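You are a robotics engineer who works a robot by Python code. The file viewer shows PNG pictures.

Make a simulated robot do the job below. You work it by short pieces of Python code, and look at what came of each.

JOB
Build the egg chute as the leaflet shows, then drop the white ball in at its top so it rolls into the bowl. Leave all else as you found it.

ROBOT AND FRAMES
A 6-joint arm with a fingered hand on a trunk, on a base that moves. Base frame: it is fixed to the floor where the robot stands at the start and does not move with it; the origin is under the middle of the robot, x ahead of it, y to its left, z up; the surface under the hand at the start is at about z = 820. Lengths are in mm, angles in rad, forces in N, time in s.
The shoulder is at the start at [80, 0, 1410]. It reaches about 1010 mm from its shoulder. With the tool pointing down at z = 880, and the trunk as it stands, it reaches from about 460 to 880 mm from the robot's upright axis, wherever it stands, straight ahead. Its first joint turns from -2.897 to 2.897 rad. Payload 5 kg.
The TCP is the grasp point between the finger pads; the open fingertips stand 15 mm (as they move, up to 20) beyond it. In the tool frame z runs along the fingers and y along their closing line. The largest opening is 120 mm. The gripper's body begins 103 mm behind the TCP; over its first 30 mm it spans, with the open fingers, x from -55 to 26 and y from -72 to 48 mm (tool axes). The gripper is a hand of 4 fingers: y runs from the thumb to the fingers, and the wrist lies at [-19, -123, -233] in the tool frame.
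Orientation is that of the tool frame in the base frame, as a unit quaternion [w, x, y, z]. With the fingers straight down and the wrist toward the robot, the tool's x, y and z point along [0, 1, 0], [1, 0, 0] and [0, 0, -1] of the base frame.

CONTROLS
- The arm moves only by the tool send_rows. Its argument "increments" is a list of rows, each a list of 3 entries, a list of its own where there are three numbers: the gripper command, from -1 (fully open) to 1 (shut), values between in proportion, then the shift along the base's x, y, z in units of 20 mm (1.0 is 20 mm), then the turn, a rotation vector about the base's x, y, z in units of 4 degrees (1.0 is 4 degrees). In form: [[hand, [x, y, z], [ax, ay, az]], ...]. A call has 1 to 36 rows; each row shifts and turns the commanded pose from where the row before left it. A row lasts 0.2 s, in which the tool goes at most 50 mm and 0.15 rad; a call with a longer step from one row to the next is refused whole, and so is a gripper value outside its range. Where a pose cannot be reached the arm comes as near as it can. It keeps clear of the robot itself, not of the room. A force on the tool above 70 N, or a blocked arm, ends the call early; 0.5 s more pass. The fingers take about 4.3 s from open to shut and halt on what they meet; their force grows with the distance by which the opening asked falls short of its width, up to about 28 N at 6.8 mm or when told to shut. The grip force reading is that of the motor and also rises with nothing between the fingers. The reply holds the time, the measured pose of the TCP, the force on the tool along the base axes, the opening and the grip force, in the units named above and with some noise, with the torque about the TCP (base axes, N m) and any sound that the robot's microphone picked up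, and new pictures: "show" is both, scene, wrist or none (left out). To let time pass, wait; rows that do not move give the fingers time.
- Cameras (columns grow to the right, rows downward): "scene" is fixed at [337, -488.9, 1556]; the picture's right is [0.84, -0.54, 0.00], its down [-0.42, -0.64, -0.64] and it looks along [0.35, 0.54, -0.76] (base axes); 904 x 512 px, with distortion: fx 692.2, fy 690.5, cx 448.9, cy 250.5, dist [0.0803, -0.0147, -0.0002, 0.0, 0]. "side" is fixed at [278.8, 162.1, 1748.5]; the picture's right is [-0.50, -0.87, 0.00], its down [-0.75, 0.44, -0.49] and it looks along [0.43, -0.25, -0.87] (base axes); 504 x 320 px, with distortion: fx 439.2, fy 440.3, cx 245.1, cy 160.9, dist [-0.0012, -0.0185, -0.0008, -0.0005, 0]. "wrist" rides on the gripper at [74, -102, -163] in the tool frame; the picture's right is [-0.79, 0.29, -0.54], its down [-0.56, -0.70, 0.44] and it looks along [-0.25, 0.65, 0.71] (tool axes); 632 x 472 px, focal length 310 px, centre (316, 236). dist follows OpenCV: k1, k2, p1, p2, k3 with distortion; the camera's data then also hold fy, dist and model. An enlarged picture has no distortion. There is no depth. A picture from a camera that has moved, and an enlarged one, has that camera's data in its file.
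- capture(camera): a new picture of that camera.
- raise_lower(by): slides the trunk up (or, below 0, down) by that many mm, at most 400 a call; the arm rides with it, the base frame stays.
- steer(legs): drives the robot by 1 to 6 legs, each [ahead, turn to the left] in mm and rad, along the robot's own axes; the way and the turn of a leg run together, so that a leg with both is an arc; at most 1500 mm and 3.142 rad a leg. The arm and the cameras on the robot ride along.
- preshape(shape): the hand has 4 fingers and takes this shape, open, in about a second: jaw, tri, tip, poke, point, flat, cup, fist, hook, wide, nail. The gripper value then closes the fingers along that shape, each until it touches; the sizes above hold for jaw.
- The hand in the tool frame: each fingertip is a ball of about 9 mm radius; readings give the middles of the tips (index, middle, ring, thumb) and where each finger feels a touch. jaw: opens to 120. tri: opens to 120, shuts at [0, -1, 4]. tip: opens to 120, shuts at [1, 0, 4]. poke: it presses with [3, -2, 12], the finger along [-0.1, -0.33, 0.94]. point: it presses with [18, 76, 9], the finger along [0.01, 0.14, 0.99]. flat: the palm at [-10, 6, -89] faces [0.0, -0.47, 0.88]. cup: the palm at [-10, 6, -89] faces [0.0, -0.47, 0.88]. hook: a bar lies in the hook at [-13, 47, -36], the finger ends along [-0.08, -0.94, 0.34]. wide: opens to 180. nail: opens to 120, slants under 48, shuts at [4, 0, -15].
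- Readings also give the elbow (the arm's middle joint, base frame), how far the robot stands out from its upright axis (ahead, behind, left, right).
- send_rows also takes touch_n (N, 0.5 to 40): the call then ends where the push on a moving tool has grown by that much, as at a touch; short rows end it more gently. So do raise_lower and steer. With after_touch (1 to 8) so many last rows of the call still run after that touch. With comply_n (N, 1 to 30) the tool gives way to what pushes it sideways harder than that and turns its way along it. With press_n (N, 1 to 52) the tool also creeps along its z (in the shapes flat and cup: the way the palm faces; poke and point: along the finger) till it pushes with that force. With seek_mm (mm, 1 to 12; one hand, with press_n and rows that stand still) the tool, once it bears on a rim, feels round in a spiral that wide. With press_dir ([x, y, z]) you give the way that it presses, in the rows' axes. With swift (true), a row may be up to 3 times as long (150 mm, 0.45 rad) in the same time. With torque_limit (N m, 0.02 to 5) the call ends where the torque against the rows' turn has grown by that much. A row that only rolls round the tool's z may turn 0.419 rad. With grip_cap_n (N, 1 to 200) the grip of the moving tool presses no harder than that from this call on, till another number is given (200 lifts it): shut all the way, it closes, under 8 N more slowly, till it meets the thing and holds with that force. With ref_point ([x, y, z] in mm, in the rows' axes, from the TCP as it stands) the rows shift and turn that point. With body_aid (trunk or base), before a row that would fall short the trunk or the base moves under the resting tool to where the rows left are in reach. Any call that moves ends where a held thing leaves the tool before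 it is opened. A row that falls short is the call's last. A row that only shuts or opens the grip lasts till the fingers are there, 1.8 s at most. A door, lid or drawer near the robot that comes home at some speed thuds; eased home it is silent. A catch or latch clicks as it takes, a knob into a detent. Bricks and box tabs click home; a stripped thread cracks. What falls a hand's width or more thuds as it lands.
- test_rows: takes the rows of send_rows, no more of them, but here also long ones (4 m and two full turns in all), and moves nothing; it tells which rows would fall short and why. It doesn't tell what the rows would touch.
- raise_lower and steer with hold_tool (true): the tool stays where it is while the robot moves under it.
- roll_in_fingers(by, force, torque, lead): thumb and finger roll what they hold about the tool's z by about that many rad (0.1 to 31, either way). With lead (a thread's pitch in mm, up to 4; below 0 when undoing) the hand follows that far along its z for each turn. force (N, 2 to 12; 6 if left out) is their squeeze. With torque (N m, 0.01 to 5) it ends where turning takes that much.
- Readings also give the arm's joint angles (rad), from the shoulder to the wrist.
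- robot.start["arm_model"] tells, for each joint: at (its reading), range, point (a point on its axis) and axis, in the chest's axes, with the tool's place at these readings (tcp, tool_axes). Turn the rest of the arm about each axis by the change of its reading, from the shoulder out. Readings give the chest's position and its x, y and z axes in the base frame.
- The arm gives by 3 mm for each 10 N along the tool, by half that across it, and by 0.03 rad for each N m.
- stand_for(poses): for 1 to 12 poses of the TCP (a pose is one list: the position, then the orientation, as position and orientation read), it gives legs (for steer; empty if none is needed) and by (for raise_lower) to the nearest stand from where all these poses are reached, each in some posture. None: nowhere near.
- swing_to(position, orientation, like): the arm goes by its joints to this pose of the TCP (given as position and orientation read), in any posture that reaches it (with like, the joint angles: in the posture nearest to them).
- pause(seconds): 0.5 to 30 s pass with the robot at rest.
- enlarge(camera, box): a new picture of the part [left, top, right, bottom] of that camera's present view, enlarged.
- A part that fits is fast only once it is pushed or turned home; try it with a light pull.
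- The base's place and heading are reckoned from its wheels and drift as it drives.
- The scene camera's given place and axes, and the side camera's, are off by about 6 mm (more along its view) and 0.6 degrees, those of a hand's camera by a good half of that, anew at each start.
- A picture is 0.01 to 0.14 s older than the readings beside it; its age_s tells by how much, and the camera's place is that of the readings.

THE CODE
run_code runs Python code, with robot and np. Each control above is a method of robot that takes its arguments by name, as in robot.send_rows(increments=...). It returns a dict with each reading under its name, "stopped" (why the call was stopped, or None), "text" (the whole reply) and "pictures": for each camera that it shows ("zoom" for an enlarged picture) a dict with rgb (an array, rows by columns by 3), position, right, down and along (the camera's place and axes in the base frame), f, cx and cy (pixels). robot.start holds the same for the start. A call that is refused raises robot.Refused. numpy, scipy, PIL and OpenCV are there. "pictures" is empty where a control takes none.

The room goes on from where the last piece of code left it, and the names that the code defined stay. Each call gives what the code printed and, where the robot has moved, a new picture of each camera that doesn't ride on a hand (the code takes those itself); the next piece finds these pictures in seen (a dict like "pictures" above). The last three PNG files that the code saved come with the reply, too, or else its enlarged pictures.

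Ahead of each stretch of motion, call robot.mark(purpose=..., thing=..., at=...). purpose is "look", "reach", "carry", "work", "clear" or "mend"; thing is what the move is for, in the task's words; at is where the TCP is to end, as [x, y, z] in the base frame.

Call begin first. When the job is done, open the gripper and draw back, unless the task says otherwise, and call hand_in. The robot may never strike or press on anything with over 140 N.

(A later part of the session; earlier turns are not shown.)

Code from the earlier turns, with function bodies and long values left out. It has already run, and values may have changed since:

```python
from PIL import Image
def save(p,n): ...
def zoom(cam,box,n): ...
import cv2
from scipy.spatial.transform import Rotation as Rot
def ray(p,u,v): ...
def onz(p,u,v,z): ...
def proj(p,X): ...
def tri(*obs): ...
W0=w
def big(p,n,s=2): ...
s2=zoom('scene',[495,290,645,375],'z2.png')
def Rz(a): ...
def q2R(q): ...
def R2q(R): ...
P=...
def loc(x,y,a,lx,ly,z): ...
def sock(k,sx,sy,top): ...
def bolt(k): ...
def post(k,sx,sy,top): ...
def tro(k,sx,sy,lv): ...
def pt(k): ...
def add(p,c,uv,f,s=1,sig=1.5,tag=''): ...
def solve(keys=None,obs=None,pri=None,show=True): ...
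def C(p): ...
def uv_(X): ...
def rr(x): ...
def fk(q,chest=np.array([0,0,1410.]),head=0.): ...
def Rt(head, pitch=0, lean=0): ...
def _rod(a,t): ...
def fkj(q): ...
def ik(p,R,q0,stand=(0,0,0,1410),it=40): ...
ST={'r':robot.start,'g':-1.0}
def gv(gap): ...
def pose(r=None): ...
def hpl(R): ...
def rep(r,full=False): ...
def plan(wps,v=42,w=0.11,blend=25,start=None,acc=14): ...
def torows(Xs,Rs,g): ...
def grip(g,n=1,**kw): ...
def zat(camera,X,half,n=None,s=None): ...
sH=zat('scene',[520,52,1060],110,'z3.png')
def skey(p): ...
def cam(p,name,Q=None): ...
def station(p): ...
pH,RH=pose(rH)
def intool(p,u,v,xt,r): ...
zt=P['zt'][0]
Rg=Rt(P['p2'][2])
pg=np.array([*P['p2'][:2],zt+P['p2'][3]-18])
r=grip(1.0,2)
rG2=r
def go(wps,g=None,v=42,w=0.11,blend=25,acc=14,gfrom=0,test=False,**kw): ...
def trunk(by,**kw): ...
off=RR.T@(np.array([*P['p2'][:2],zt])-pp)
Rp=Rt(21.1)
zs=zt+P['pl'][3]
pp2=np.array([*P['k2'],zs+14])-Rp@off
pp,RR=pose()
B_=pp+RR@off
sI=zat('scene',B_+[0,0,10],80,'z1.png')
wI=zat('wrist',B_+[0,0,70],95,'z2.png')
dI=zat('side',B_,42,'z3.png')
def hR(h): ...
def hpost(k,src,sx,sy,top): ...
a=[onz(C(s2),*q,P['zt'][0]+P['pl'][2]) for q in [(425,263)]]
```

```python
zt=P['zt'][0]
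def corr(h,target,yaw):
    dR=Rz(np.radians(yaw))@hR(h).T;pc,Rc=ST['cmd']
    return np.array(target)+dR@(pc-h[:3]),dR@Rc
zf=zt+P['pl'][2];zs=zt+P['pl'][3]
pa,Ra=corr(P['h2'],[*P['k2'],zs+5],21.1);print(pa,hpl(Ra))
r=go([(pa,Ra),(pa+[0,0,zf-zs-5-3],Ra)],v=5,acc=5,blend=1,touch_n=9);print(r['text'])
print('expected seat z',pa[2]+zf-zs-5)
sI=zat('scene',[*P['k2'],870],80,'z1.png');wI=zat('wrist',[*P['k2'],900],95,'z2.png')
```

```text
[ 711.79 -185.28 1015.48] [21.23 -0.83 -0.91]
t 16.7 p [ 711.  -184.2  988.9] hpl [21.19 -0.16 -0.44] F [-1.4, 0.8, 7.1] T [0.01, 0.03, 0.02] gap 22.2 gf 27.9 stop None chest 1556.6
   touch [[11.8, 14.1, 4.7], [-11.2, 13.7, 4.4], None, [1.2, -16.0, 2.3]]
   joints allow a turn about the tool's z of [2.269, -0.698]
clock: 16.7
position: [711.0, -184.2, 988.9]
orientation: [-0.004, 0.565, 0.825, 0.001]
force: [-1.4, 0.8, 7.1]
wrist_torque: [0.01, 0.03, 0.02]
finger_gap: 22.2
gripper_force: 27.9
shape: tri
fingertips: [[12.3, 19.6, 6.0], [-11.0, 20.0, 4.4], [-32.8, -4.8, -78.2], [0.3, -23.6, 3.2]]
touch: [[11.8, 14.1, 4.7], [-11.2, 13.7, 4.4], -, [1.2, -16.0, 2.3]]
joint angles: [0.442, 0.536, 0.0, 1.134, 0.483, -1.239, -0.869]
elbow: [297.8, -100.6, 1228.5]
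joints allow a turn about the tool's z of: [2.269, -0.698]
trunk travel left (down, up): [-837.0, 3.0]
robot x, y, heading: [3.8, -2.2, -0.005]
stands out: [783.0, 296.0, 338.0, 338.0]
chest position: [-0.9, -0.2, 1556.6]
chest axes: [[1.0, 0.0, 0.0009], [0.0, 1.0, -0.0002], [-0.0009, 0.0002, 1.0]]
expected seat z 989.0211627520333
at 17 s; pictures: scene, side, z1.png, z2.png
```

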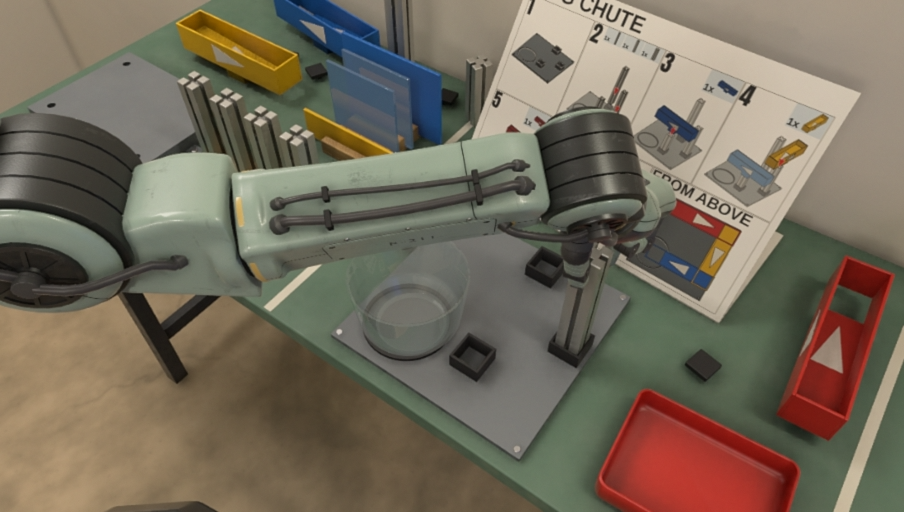

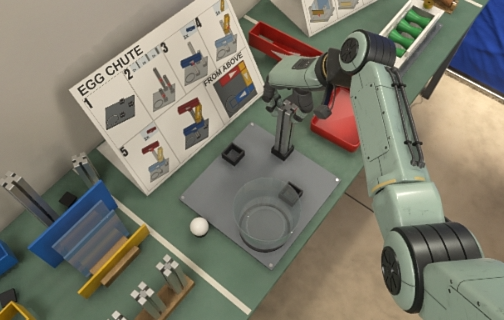

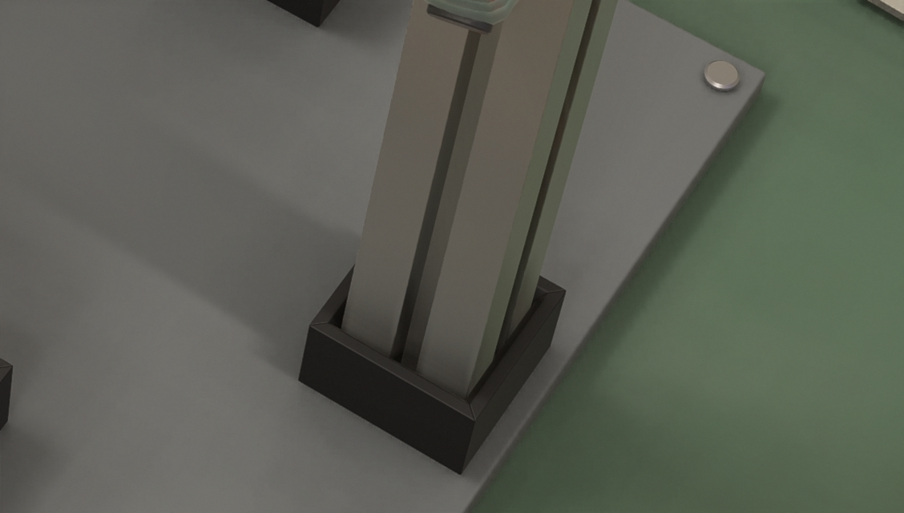

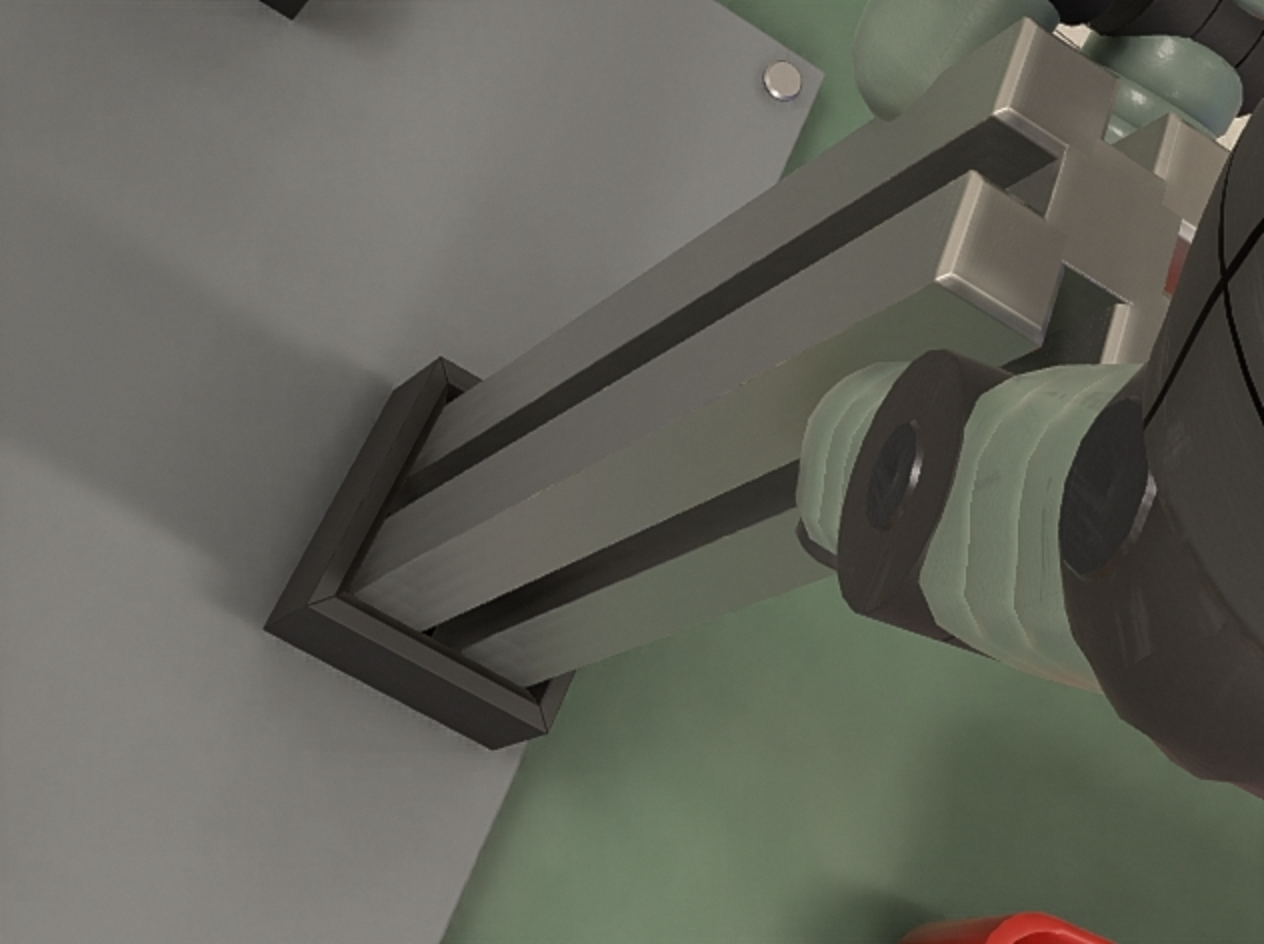

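```python
robot.mark(purpose='clear',thing='middle post',at=[711,-185,1060])
ST['g']=gv(50);r=robot.send_rows(increments=[[gv(50),[0,0,0],[0,0,0]]]);rep(r)
Rg=Rt(P['p3'][2]);pg=np.array([*P['p3'][:2],zt+P['p3'][3]+30])
robot.mark(purpose='reach',thing='tall post',at=[float(pg[0]),float(pg[1]),1050])
pc=ST['cmd'][0]
go([([pc[0],pc[1],1085],Rt(21.1)),([750,200,1150],Rt(28)),(pg+[0,0,45],Rg),(pg,Rg)],blend=20)
print(pg)
W3=robot.capture(camera='wrist')['pictures']['wrist'];big(W3,'z1.png')
wT3=zat('wrist',pg+[0,0,-90],80,'z2.png')
sM=zat('scene',[*P['k2'],1000],75,'z3.png');dM=zat('side',[*P['k2'],1000],42)
```

```text
t 19.2 p [ 712.  -185.5  990.2] hpl [21.29 -0.32 -0.47] F [0.7, 1.1, -1.3] T [-0.02, 0.01, -0.02] gap 50.2 gf 0.1 stop None chest 1556.7
   mean force [-0.1, 0.04, -0.15]
   joints allow a turn about the tool's z of [2.269, -0.698]
t 23.8 p [ 793.3  347.  1097.9] hpl [30.67  0.27  0.24] F [0.0, 0.2, -0.2] T [0.03, 0.01, 0.02] gap 50.3 gf 0.2 stop None chest 1556.7
   joints allow a turn about the tool's z of [1.047, -0.524]
[ 791.62  346.78 1098.08]
at 24 s; pictures: scene, side, z1.png, z2.png, z3.png
```

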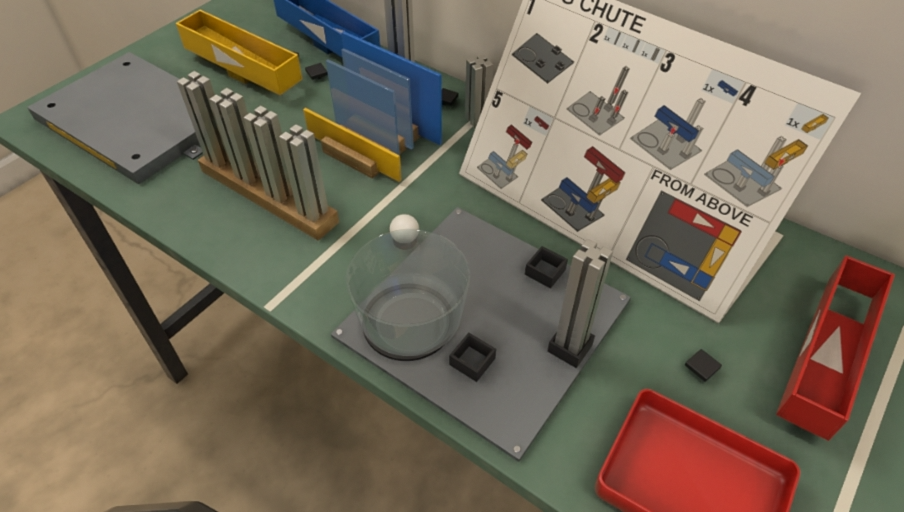

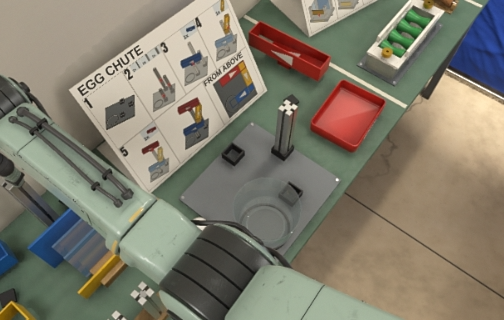

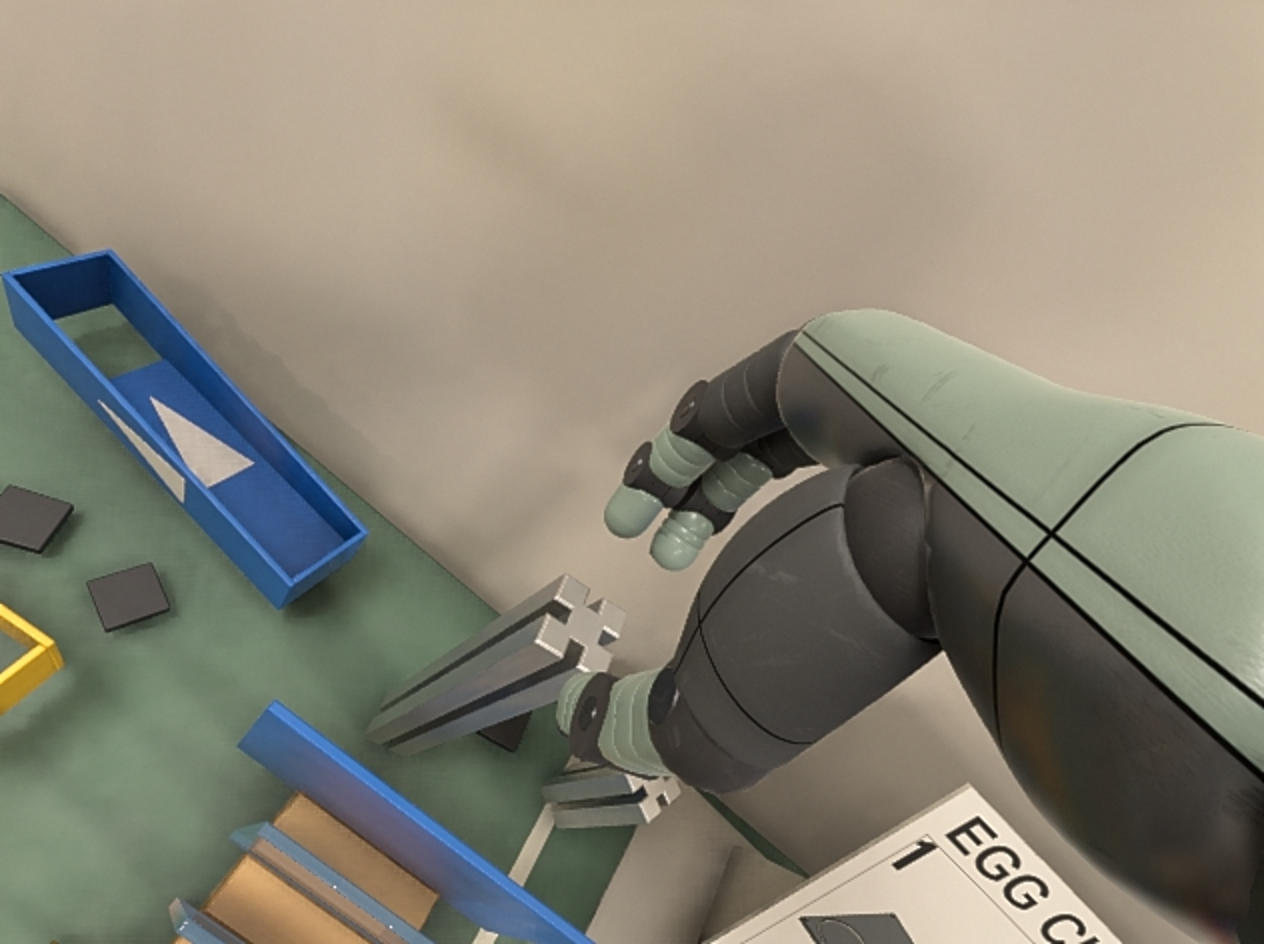

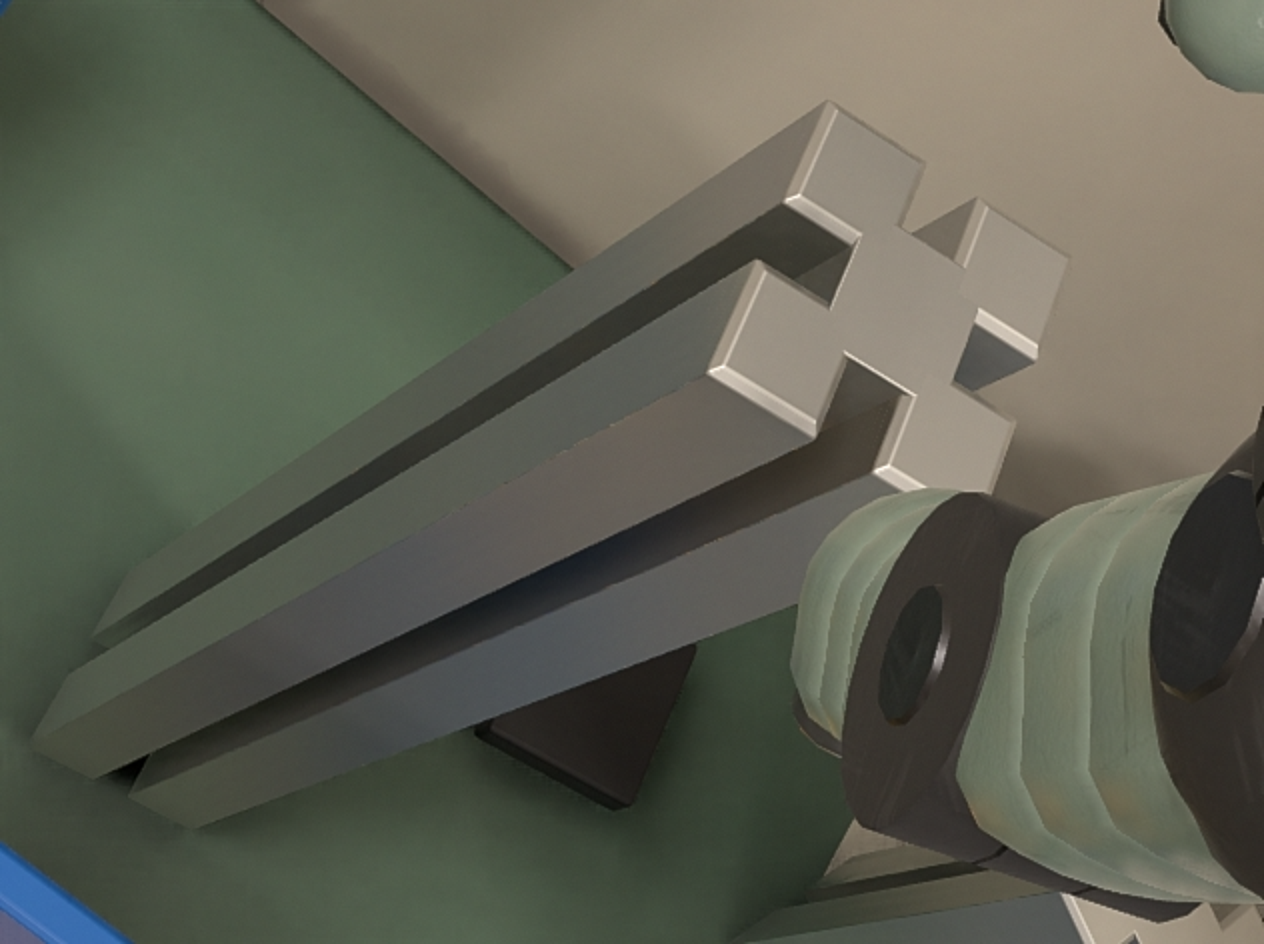

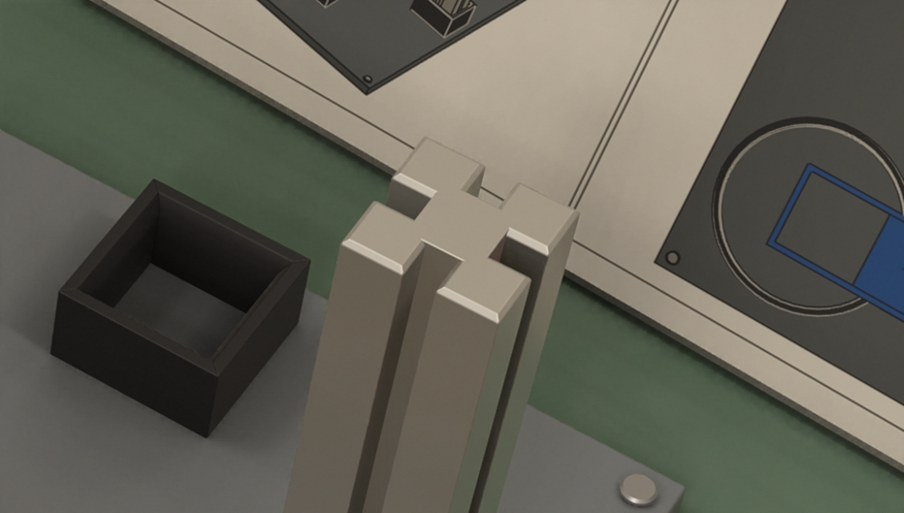

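```python
station(wT3)
for uv,sg in [((828,99),(1,1,1)),((1072,260),(1,-1,1)),((707,374),(-1,1,1)),((131,569),(1,1,0)),((29,748),(-1,1,0)),((197,829),(-1,-1,0))]: add(wT3,'wrist',uv,post('p3',*sg),2,1.2,'p3w3')
add(W3,'wrist',(970,786),pt('leafTL'),2,.7,'leaf3')
wB3=zat('wrist',[*P['B'][:2],880],125,'z1.png');wS3=zat('wrist',[*P['p1'][:2],900],60,'z2.png');big(dM,'z3.png')
solve(show=False)
for k in ['wrist','zt','p3','leafTL']: print(k,P[k])
print(ST['r']['joint angles'])
```

```text
wrist [-0.71 -2.66 -2.85 -0.27  0.06 -0.24]
zt [820.47]
p3 [792.2  347.48  30.7  247.27]
leafTL [ 913.3   190.08 1085.1 ]
[-0.41, 0.84, 0.0, 0.894, 0.08, -1.089, -0.14]
at 24 s; pictures: z1.png, z2.png, z3.png
```

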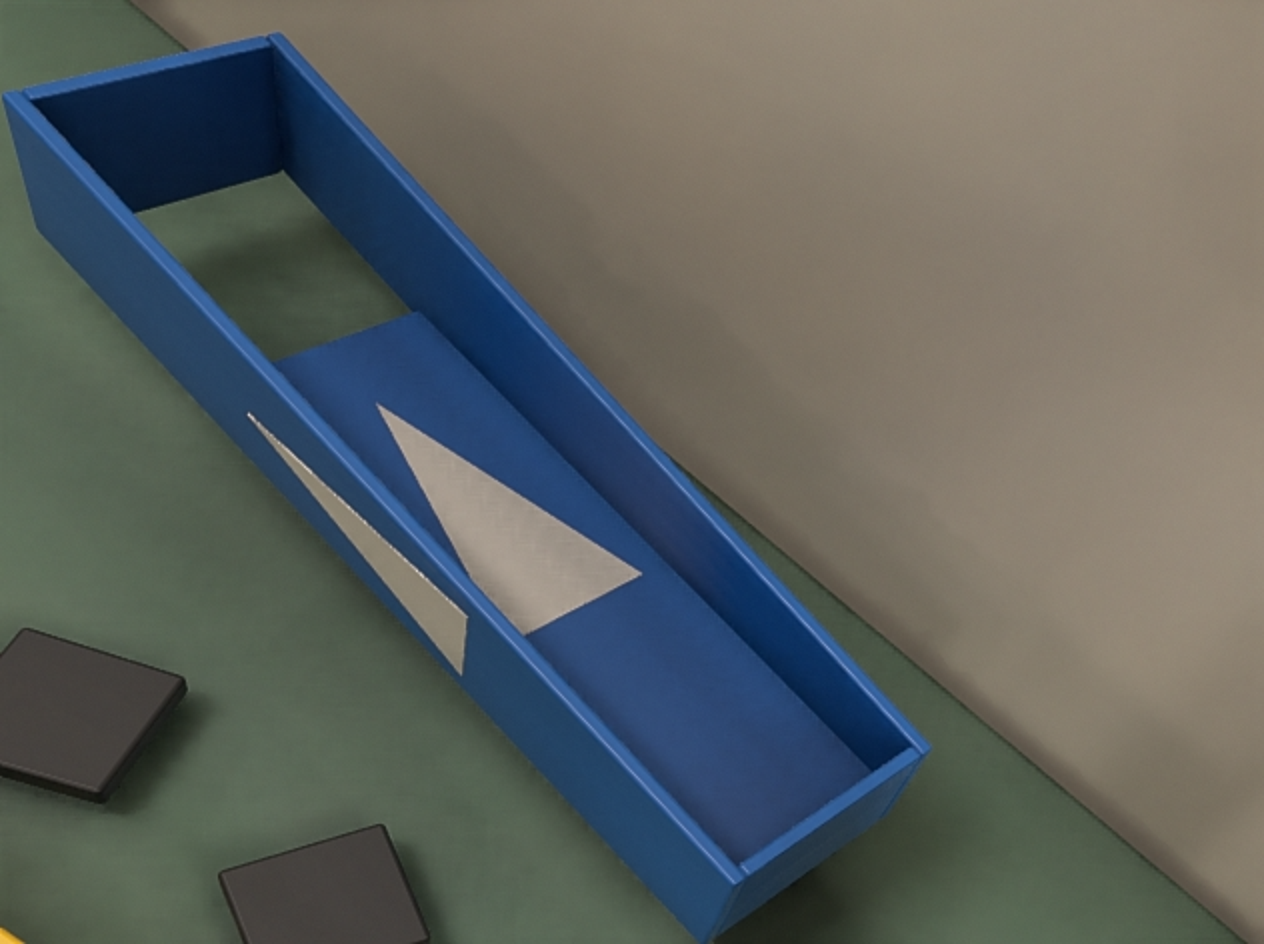

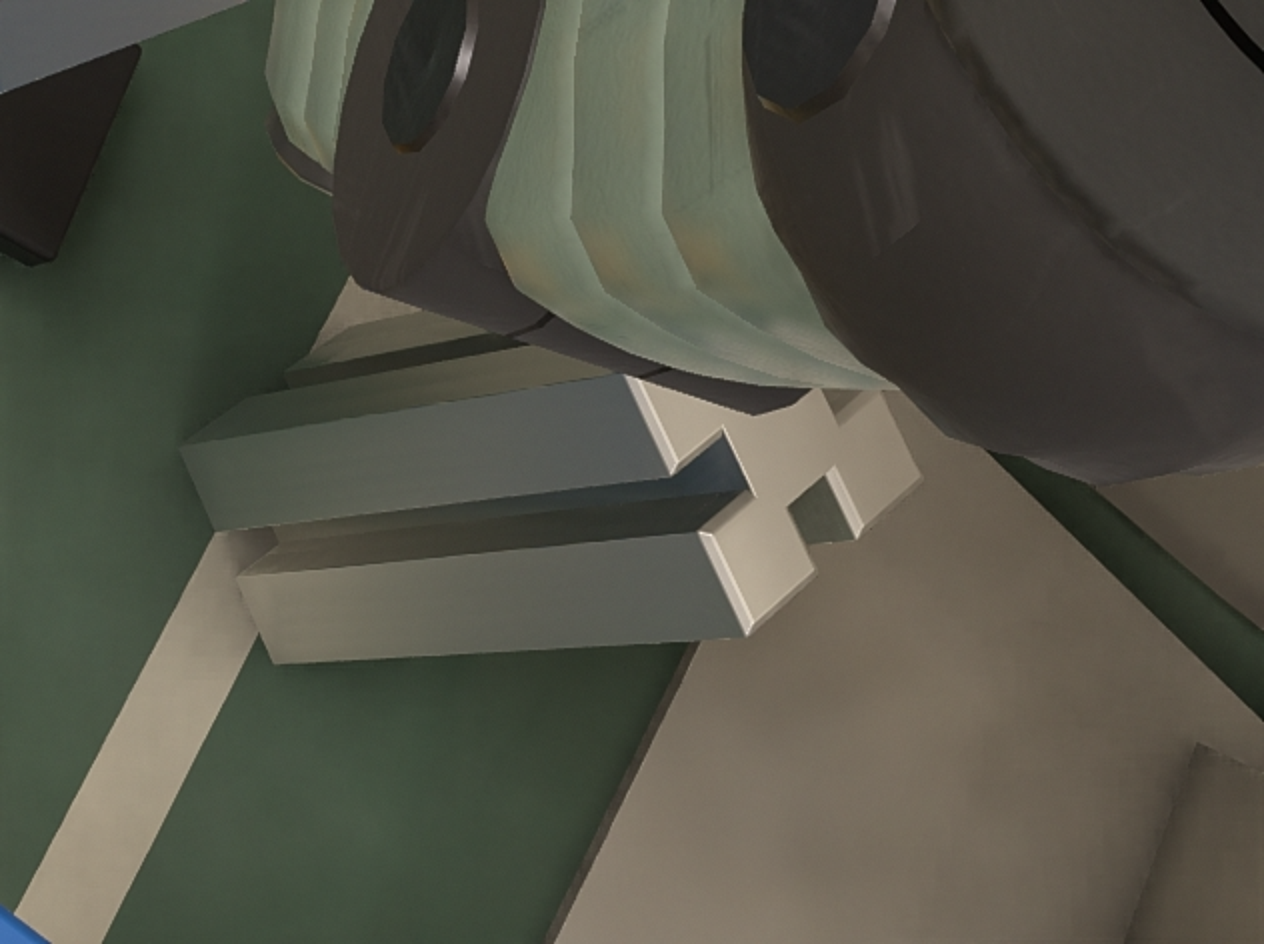

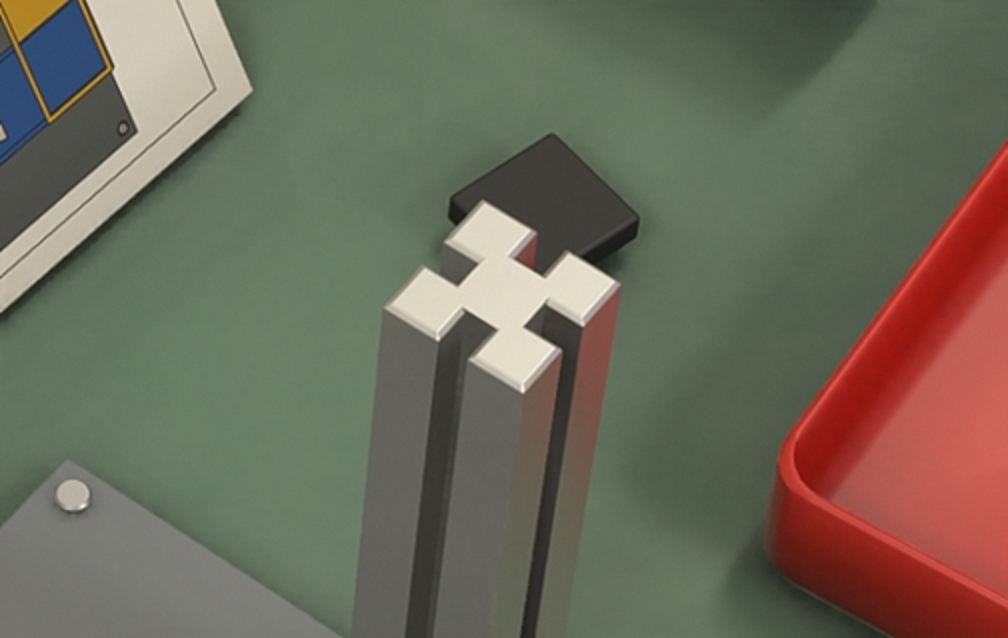

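```python
for uv,sg in [((281,32),(1,-1,2)),((931,748),(-1,-1,2)),((734,884),(-1,1,2)),((3,95),(1,1,2)),((36,226),(1,1,1))]: add(wB3,'wrist',uv,tro('B',*sg),2,1.2,'B3')
for uv,sg in [((180,446),(-1,1,0)),((273,664),(-1,-1,0)),((745,637),(-1,-1,1)),((921,479),(1,-1,1)),((622,375),(-1,1,1))]: add(wS3,'wrist',uv,post('p1',*sg),2,1.5,'p1w3')
P['t2']=np.array([*P['k2'],21,186.])
for uv,sg in [((425,137),(1,1,1)),((580,213),(1,-1,1)),((496,324),(-1,-1,1)),((341,245),(-1,1,1))]: add(sM,'scene',uv,post('t2',*sg),tag='t2')
for uv,sg in [((484,200),(1,-1,1)),((622,286),(-1,-1,1)),((523,393),(-1,1,1)),((383,307),(1,1,1))]: add(dM,'side',uv,post('t2',*sg),2,1,'t2')
solve(show=False)
for k in ['wrist','zt','pl','p1','p2','p3','B','k2','t2']: print(k,P[k])
zt=P['zt'][0]
for p,q in [(wB3,(128,0)),(wB3,(668,457)),(wB3,(1245,941)),(wT3,(260,3)),(wT3,(573,268))]: print('edge',uv_(onz(C(p),q[0]/2,q[1]/2,zt)))
pm,_=pose();pc,Rc=ST['cmd']
pg=np.array([*P['p3'][:2],zt+P['p3'][3]-19])
go([(pc+(pg-pm)*[.7,.7,1],Rt(30.8,-.2,-.2))],g=gv(42),v=20,acc=8)
rG3=grip(1.0,2)
wG=zat('wrist',pg+[0,0,-50],100,'z1.png')
```

```text
wrist [-0.73 -2.64 -2.88 -0.27  0.06 -0.25]
zt [820.37]
pl [21.11 39.69  7.69 29.2   9.04]
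p1 [866.9  239.68  -6.26 111.06]
p2 [516.6   56.33 -34.08 179.02]
p3 [792.4  347.43  30.7  247.23]
B [759.3  560.12 102.96 225.47]
k2 [ 710.65 -187.08]
t2 [ 710.71 -186.93   21.21  187.01]
edge [967.51 428.87 820.37]
edge [967.48 251.2  820.37]
edge [968.52  35.96 820.37]
edge [968.58 106.85 820.37]
edge [968.58  28.08 820.37]
t 25.2 p [ 792.6  346.3 1049.2] hpl [30.67  0.11  0.2 ] F [0.3, -0.3, 0.4] T [0.01, 0.0, 0.0] gap 42.5 gf 0.0 stop None chest 1556.7
   joints allow a turn about the tool's z of [0.873, -0.349]
t 27.3 p [ 792.4  346.2 1048.8] hpl [30.67  0.27  0.24] F [0.2, -0.1, -0.1] T [-0.01, -0.03, -0.02] gap 22.8 gf 27.8 stop None chest 1556.7
   mean force [0.14, 0.13, 0.16]
   touch [[11.1, 13.8, 5.1], [-12.3, 14.0, 3.9], None, [0.0, -15.8, 3.1]]
   joints allow a turn about the tool's z of [0.873, -0.349]
  tips [[10.5, 19.8, 5.1], [-12.0, 19.7, 4.2], [-33.0, -8.5, -73.0], [0.0, -22.0, 2.0]]
at 27 s; pictures: scene, side, z1.png
```

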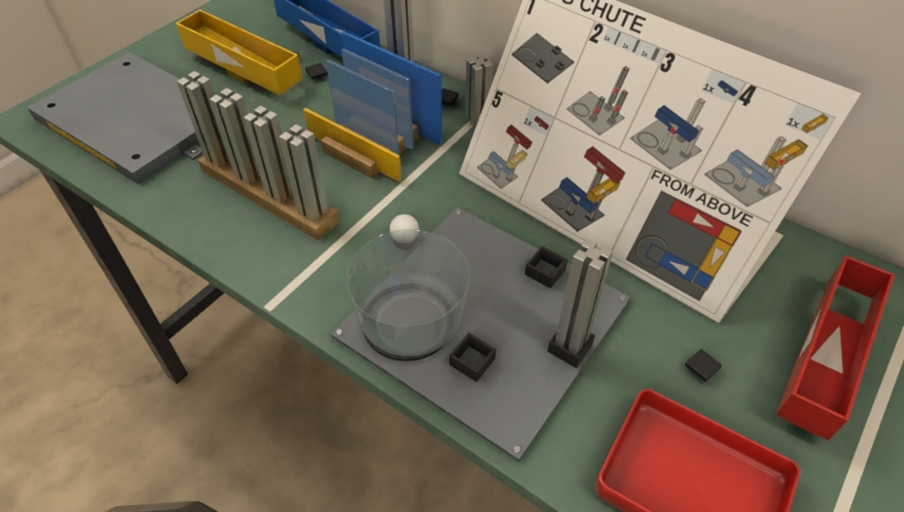

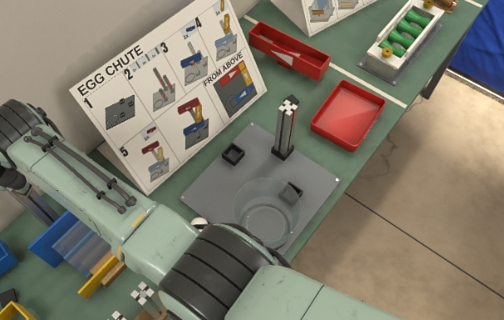

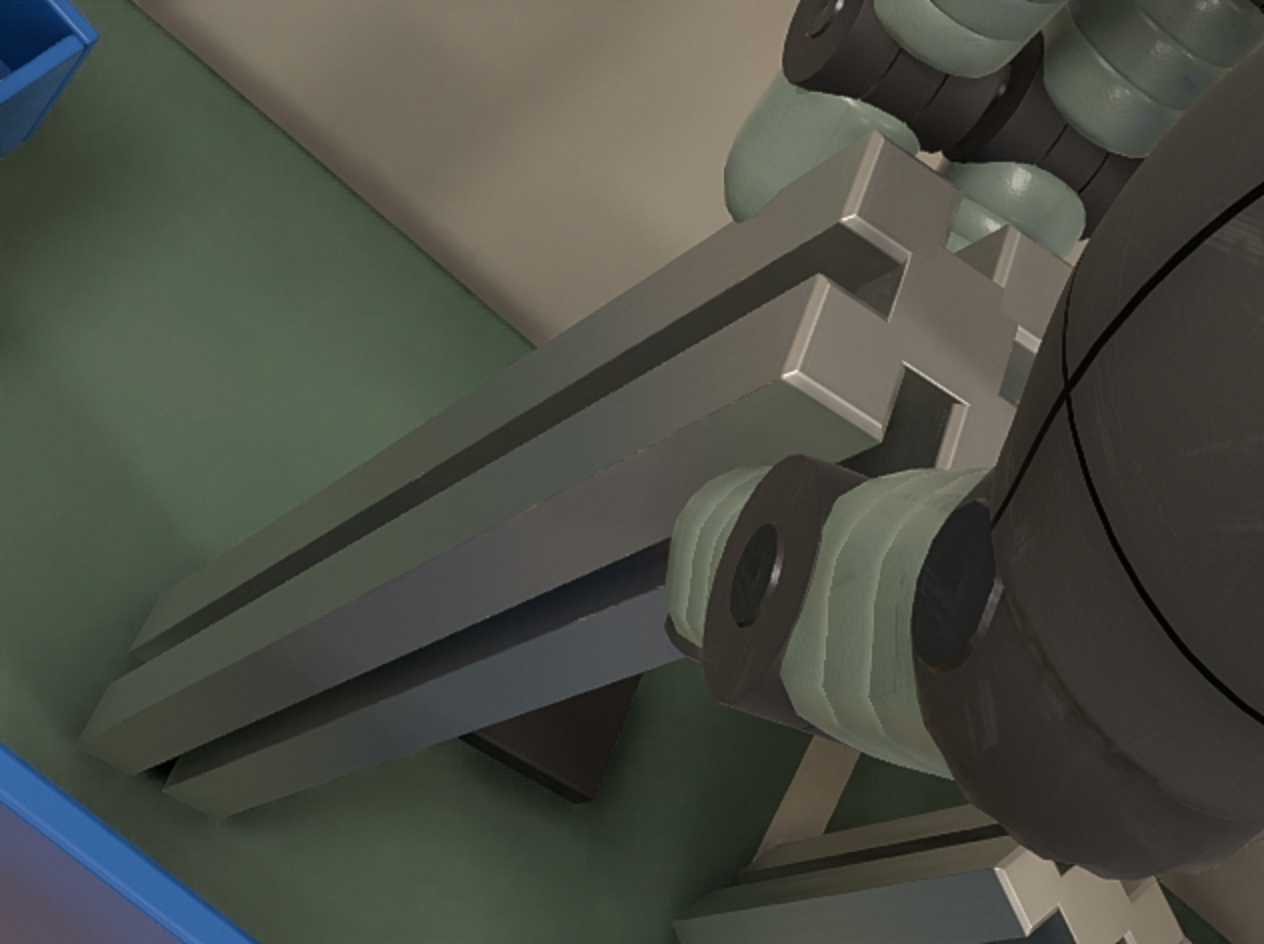

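```python
pp,RR=pose(rG3);off=RR.T@(np.array([*P['p3'][:2],zt])-pp);print('post bottom in tool',off)
Rp=Rt(21.1,-.2,-.2);zs=zt+P['pl'][3];zf=zt+P['pl'][2];pp3=np.array([*P['k3'],zs+14])-Rp@off;print(pp3)
robot.mark(purpose='carry',thing='tall post',at=[float(pp3[0]),float(pp3[1]),1056])
pc,Rc=ST['cmd']
go([([pc[0],pc[1],1238],Rc),([748,130,1232],Rt(25)),(pp3+[0,0,75],Rp),(pp3,Rp)],blend=18,v=38,acc=11)
pp,RR=pose();B_=pp+RR@off
sI=zat('scene',B_+[0,0,10],80,'z1.png');wI=zat('wrist',B_+[0,0,130],95,'z2.png');dI=zat('side',B_,42,'z3.png')
```

```text
post bottom in tool [  2.02  -0.45 228.43]
[ 761.43  -79.32 1091.98]
t 32.2 p [ 760.4  -80.1 1093.1] hpl [21.19 -0.   -0.  ] F [0.2, -0.6, -1.8] T [-0.04, 0.0, 0.04] gap 22.0 gf 27.6 stop None chest 1556.7
   touch [[11.1, 14.1, 5.1], [-11.6, 14.3, 3.9], None, [-0.2, -16.3, 2.4]]
   joints allow a turn about the tool's z of [2.269, -1.047]
at 32 s; pictures: scene, side, z1.png, z2.png, z3.png
```

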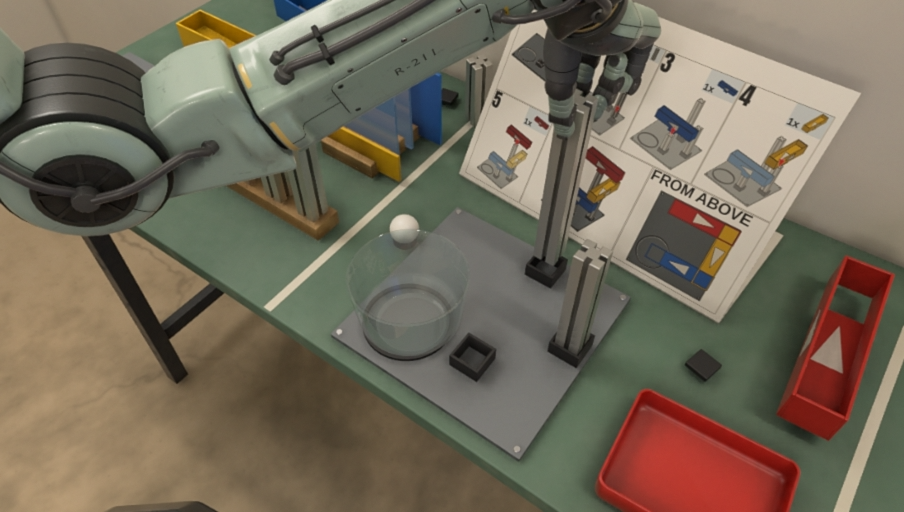

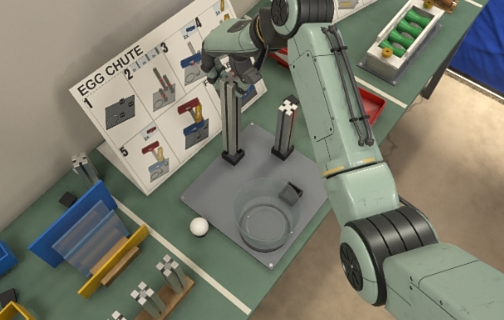

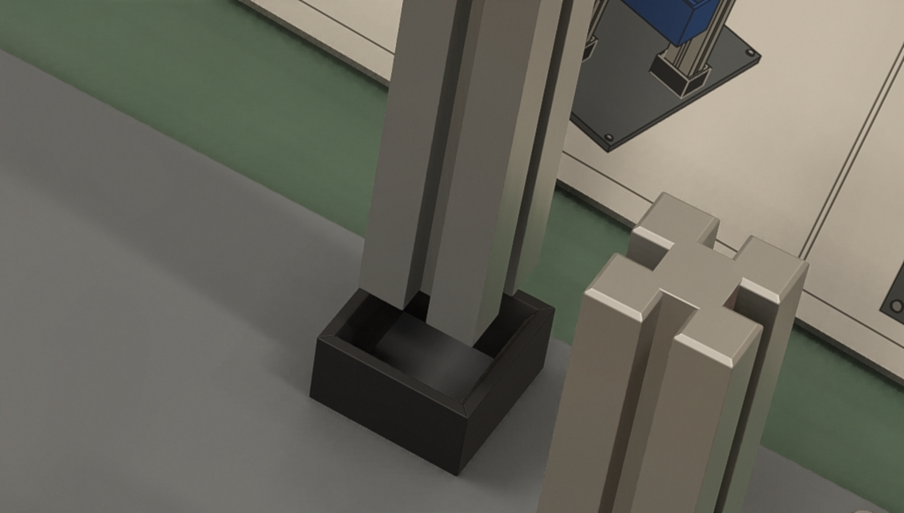

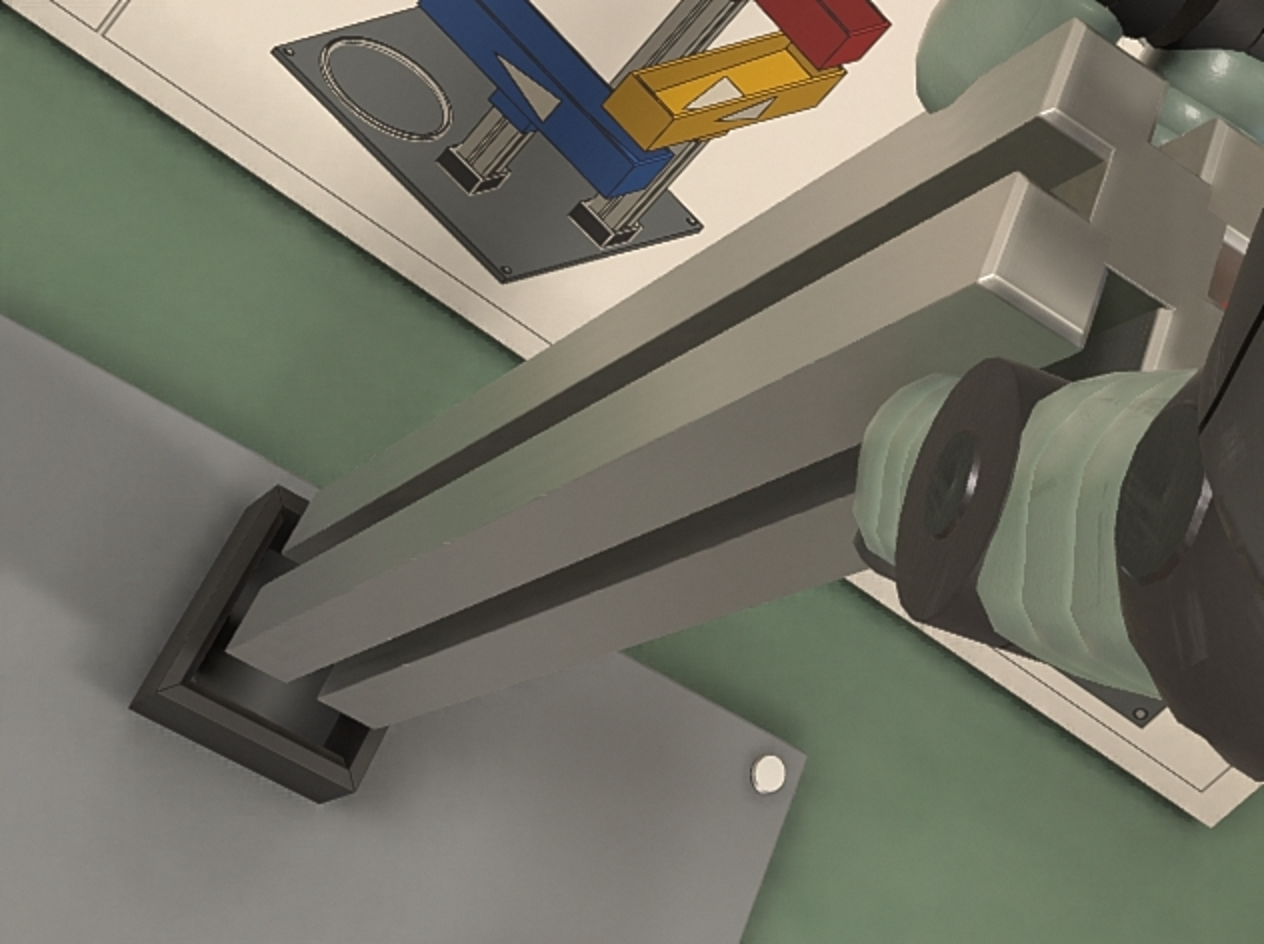

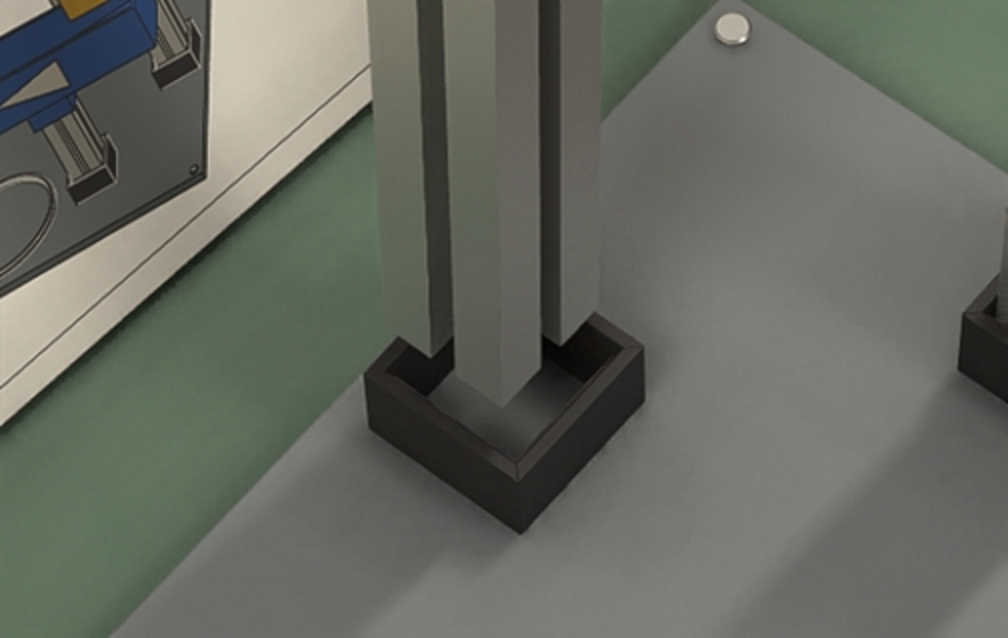

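```python
P['h3']=np.array([*B_,21,0,0]);station(wI)
for uv,sg in [((359,287),(-1,1,0)),((473,347),(-1,-1,0))]: add(sI,'scene',uv,hpost('h3','p3',*sg),tag='h3')
for uv,sg in [((385,327),(1,1,0)),((502,407),(-1,1,0)),((599,307),(-1,-1,0))]: add(dI,'side',uv,hpost('h3','p3',*sg),2,1,'h3')
for uv,sg in [((315,494),(1,1,0)),((225,651),(-1,1,0)),((379,730),(-1,-1,0)),((1074,17),(1,1,1)),((976,281),(-1,1,1))]: add(wI,'wrist',uv,hpost('h3','p3',*sg),2,1,'h3')
for uv,sg in [((278,485),(1,1,1)),((158,691),(-1,1,1)),((354,792),(-1,-1,1)),((128,707),(-1,1,0)),((319,804),(-1,-1,0))]: add(wI,'wrist',uv,sock('k3',*sg),2,1,'k3w')
add(wI,'wrist',(770,774),bolt('bNE'),2,1,'bw4')
solve(show=False)
for k in ['wrist','zt','pl','k3','h3']: print(k,P[k])
print('offset',P['h3'][:2]-P['k3'])
```

```text
wrist [-0.71 -2.68 -2.92 -0.26  0.06 -0.26]
zt [820.38]
pl [21.08 39.68  7.6  29.13  9.06]
k3 [759.3  -77.16]
h3 [761.58 -76.15 863.96  21.49   1.09  -0.36]
offset [2.28 1.01]
at 32 s; pictures: none, as the robot has not moved
```

```python
zt=P['zt'][0];zf=zt+P['pl'][2];zs=zt+P['pl'][3]
pa,Ra=corr(P['h3'],[*P['k3'],zs+5],21.1);print(pa,hpl(Ra));zm=pose()[0][2]
r=go([(pa,Ra),(pa+[0,0,zf-zs-5-3],Ra)],v=5,acc=5,blend=1,touch_n=9)
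print('expected seat z',zm-(P['h3'][2]-zf))
sI=zat('scene',[*P['k3'],870],80,'z1.png')
```

```text
[ 760.62  -75.99 1082.54] [20.7  -0.93  0.69]
t 34.5 p [ 762.2  -76.5 1057.2] hpl [20.61 -0.59  0.96] F [-0.9, -0.9, 4.2] T [-0.03, 0.07, 0.01] gap 22.0 gf 28.4 stop None chest 1557.5
   touch [[10.5, 14.6, 5.2], [-13.1, 13.1, 4.0], None, [0.8, -15.7, 2.8]]
   joints allow a turn about the tool's z of [2.094, -0.873]
expected seat z 1057.111957744138
at 34 s; pictures: scene, side, z1.png
```

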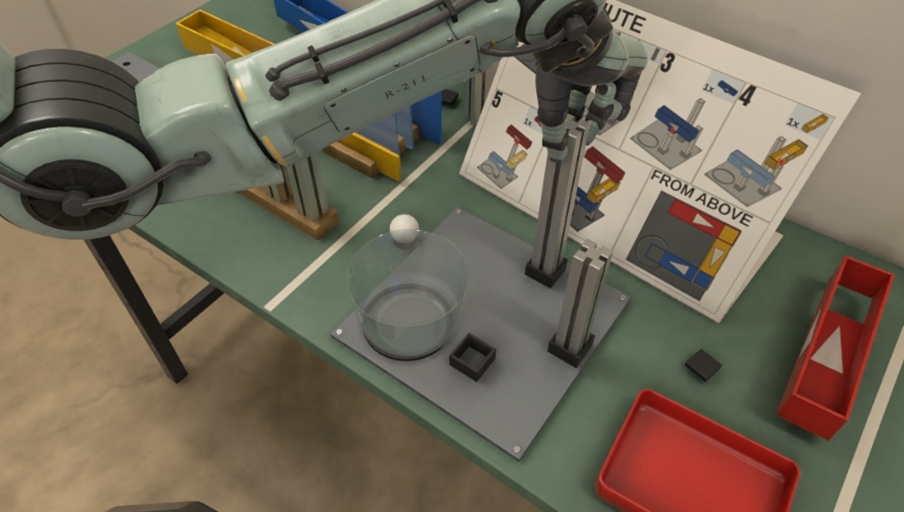

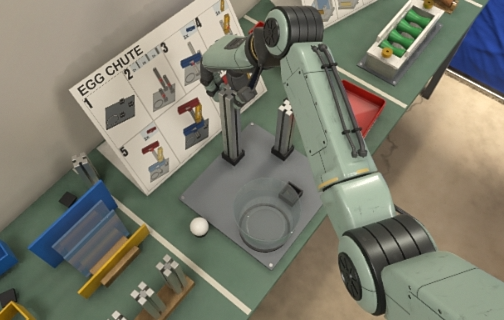

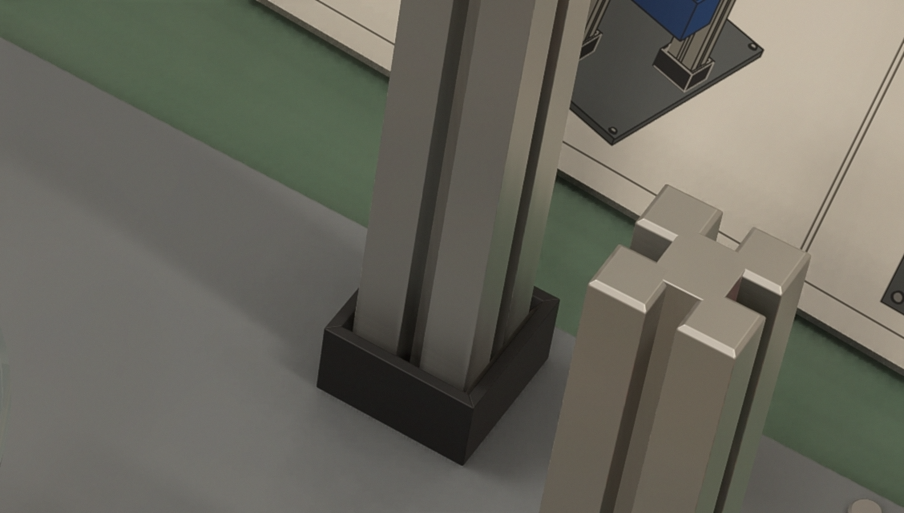

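```python
WM=dict(position=np.array([74.,-102,-163]))
pp,RR=pose();Wn=robot.capture(camera='wrist')['pictures']['wrist']
# nominal mount from start
Wm=dict(W0);Rs_=q2R(robot.start['orientation']);
for k in ['right','down','along']: Wm[k]=Rs_.T@np.array(W0[k])
Wm['position']=Rs_.T@(np.array(W0['position'])-robot.start['position']);print(Wm['position'],RR.T@(Wn['position']-pp))
WmC=cam(Wm,'wrist')
def wtool(u,v,xt):
    o,d=ray(WmC,u/2,v/2);return o+d*(xt-o[0])/d[0]
for n,a in [('gap50 idx PIP',(688,410,22)),('idx DIP',(638,463,21)),('idx tip',(628,514,11)),('gap60 PIP',(692,405,22)),('gap60 DIP',(643,457,21)),('gap120 PIP',(699,395,22)),('gap120 DIP',(657,430,21))]: print(n,wtool(*a))
def handpts(gap,shape='tri'):
    t=gap/2+9;k=(gap-60)/60
    s=[(0,-t,3,9),(0,-46-19*k,-23,12),(0,-48-8*k,-66,17),(0,-45,-100,26),
       (11,t,5,9),(11,48+26*k,-15,10),(11,55+13*k,-43,11),(10,32,-86,16),
       (-11,t,5,9),(-11,54+24*k,-8,10),(-12,65+12*k,-43,11),(-13,35,-88,15),(-38,25,-92,17)]
    s+=[(-34,27,-39,11),(-34,-4,-48,10),(-33,-8,-70,9)] if shape=='tri' else [(-36,t,0,9),(-36,50+24*k,-15,10),(-36,58+13*k,-46,11)]
    for f in np.linspace(0,1,5):
        for x in (-35,-15,5): s.append((x*(1-.3*f)-5*f,15-75*f,-108-45*f,25))
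    s+=[(-19.5,-81,-177,44),(-19,-102,-205,46),(-19,-123,-233,64),(74,-102,-163,25),(50,-102,-185,20)]
    return np.array(s,float)
def draw(p,cname,X,rad,n,s=1):
    im=cv2.resize(p['rgb'],None,fx=s,fy=s,interpolation=cv2.INTER_CUBIC).copy();c=cam(p,cname)
    for x,r_ in zip(X,rad):
        u=proj(c,x)*s;cv2.circle(im,(int(u[0]),int(u[1])),int(r_*s*c['f']/((x-c['position'])@c['along'])),(255,255,0),1)
    Image.fromarray(im).save(n)
H=handpts(23);X=pp+H[:,:3]@RR.T
a=zat('side',pp+RR@[0,-40,-90],100);draw(a,'side',X,H[:,3],'z1.png',2)
H=handpts(60);X=pH+H[:,:3]@RH.T;draw(sH,'scene',X,H[:,3],'z2.png')
```

```text
[  75.5 -103.7 -164.5] [  76.22 -102.53 -163.36]
gap50 idx PIP [ 22.    51.55 -37.85]
idx DIP [21.   45.21 -9.23]
idx tip [11.   36.35  7.28]
gap60 PIP [ 22.    52.8  -39.58]
gap60 DIP [ 21.    46.72 -11.73]
gap120 PIP [ 22.    55.93 -42.25]
gap120 DIP [ 21.    59.28 -14.78]
at 34 s; pictures: z1.png, z2.png
```

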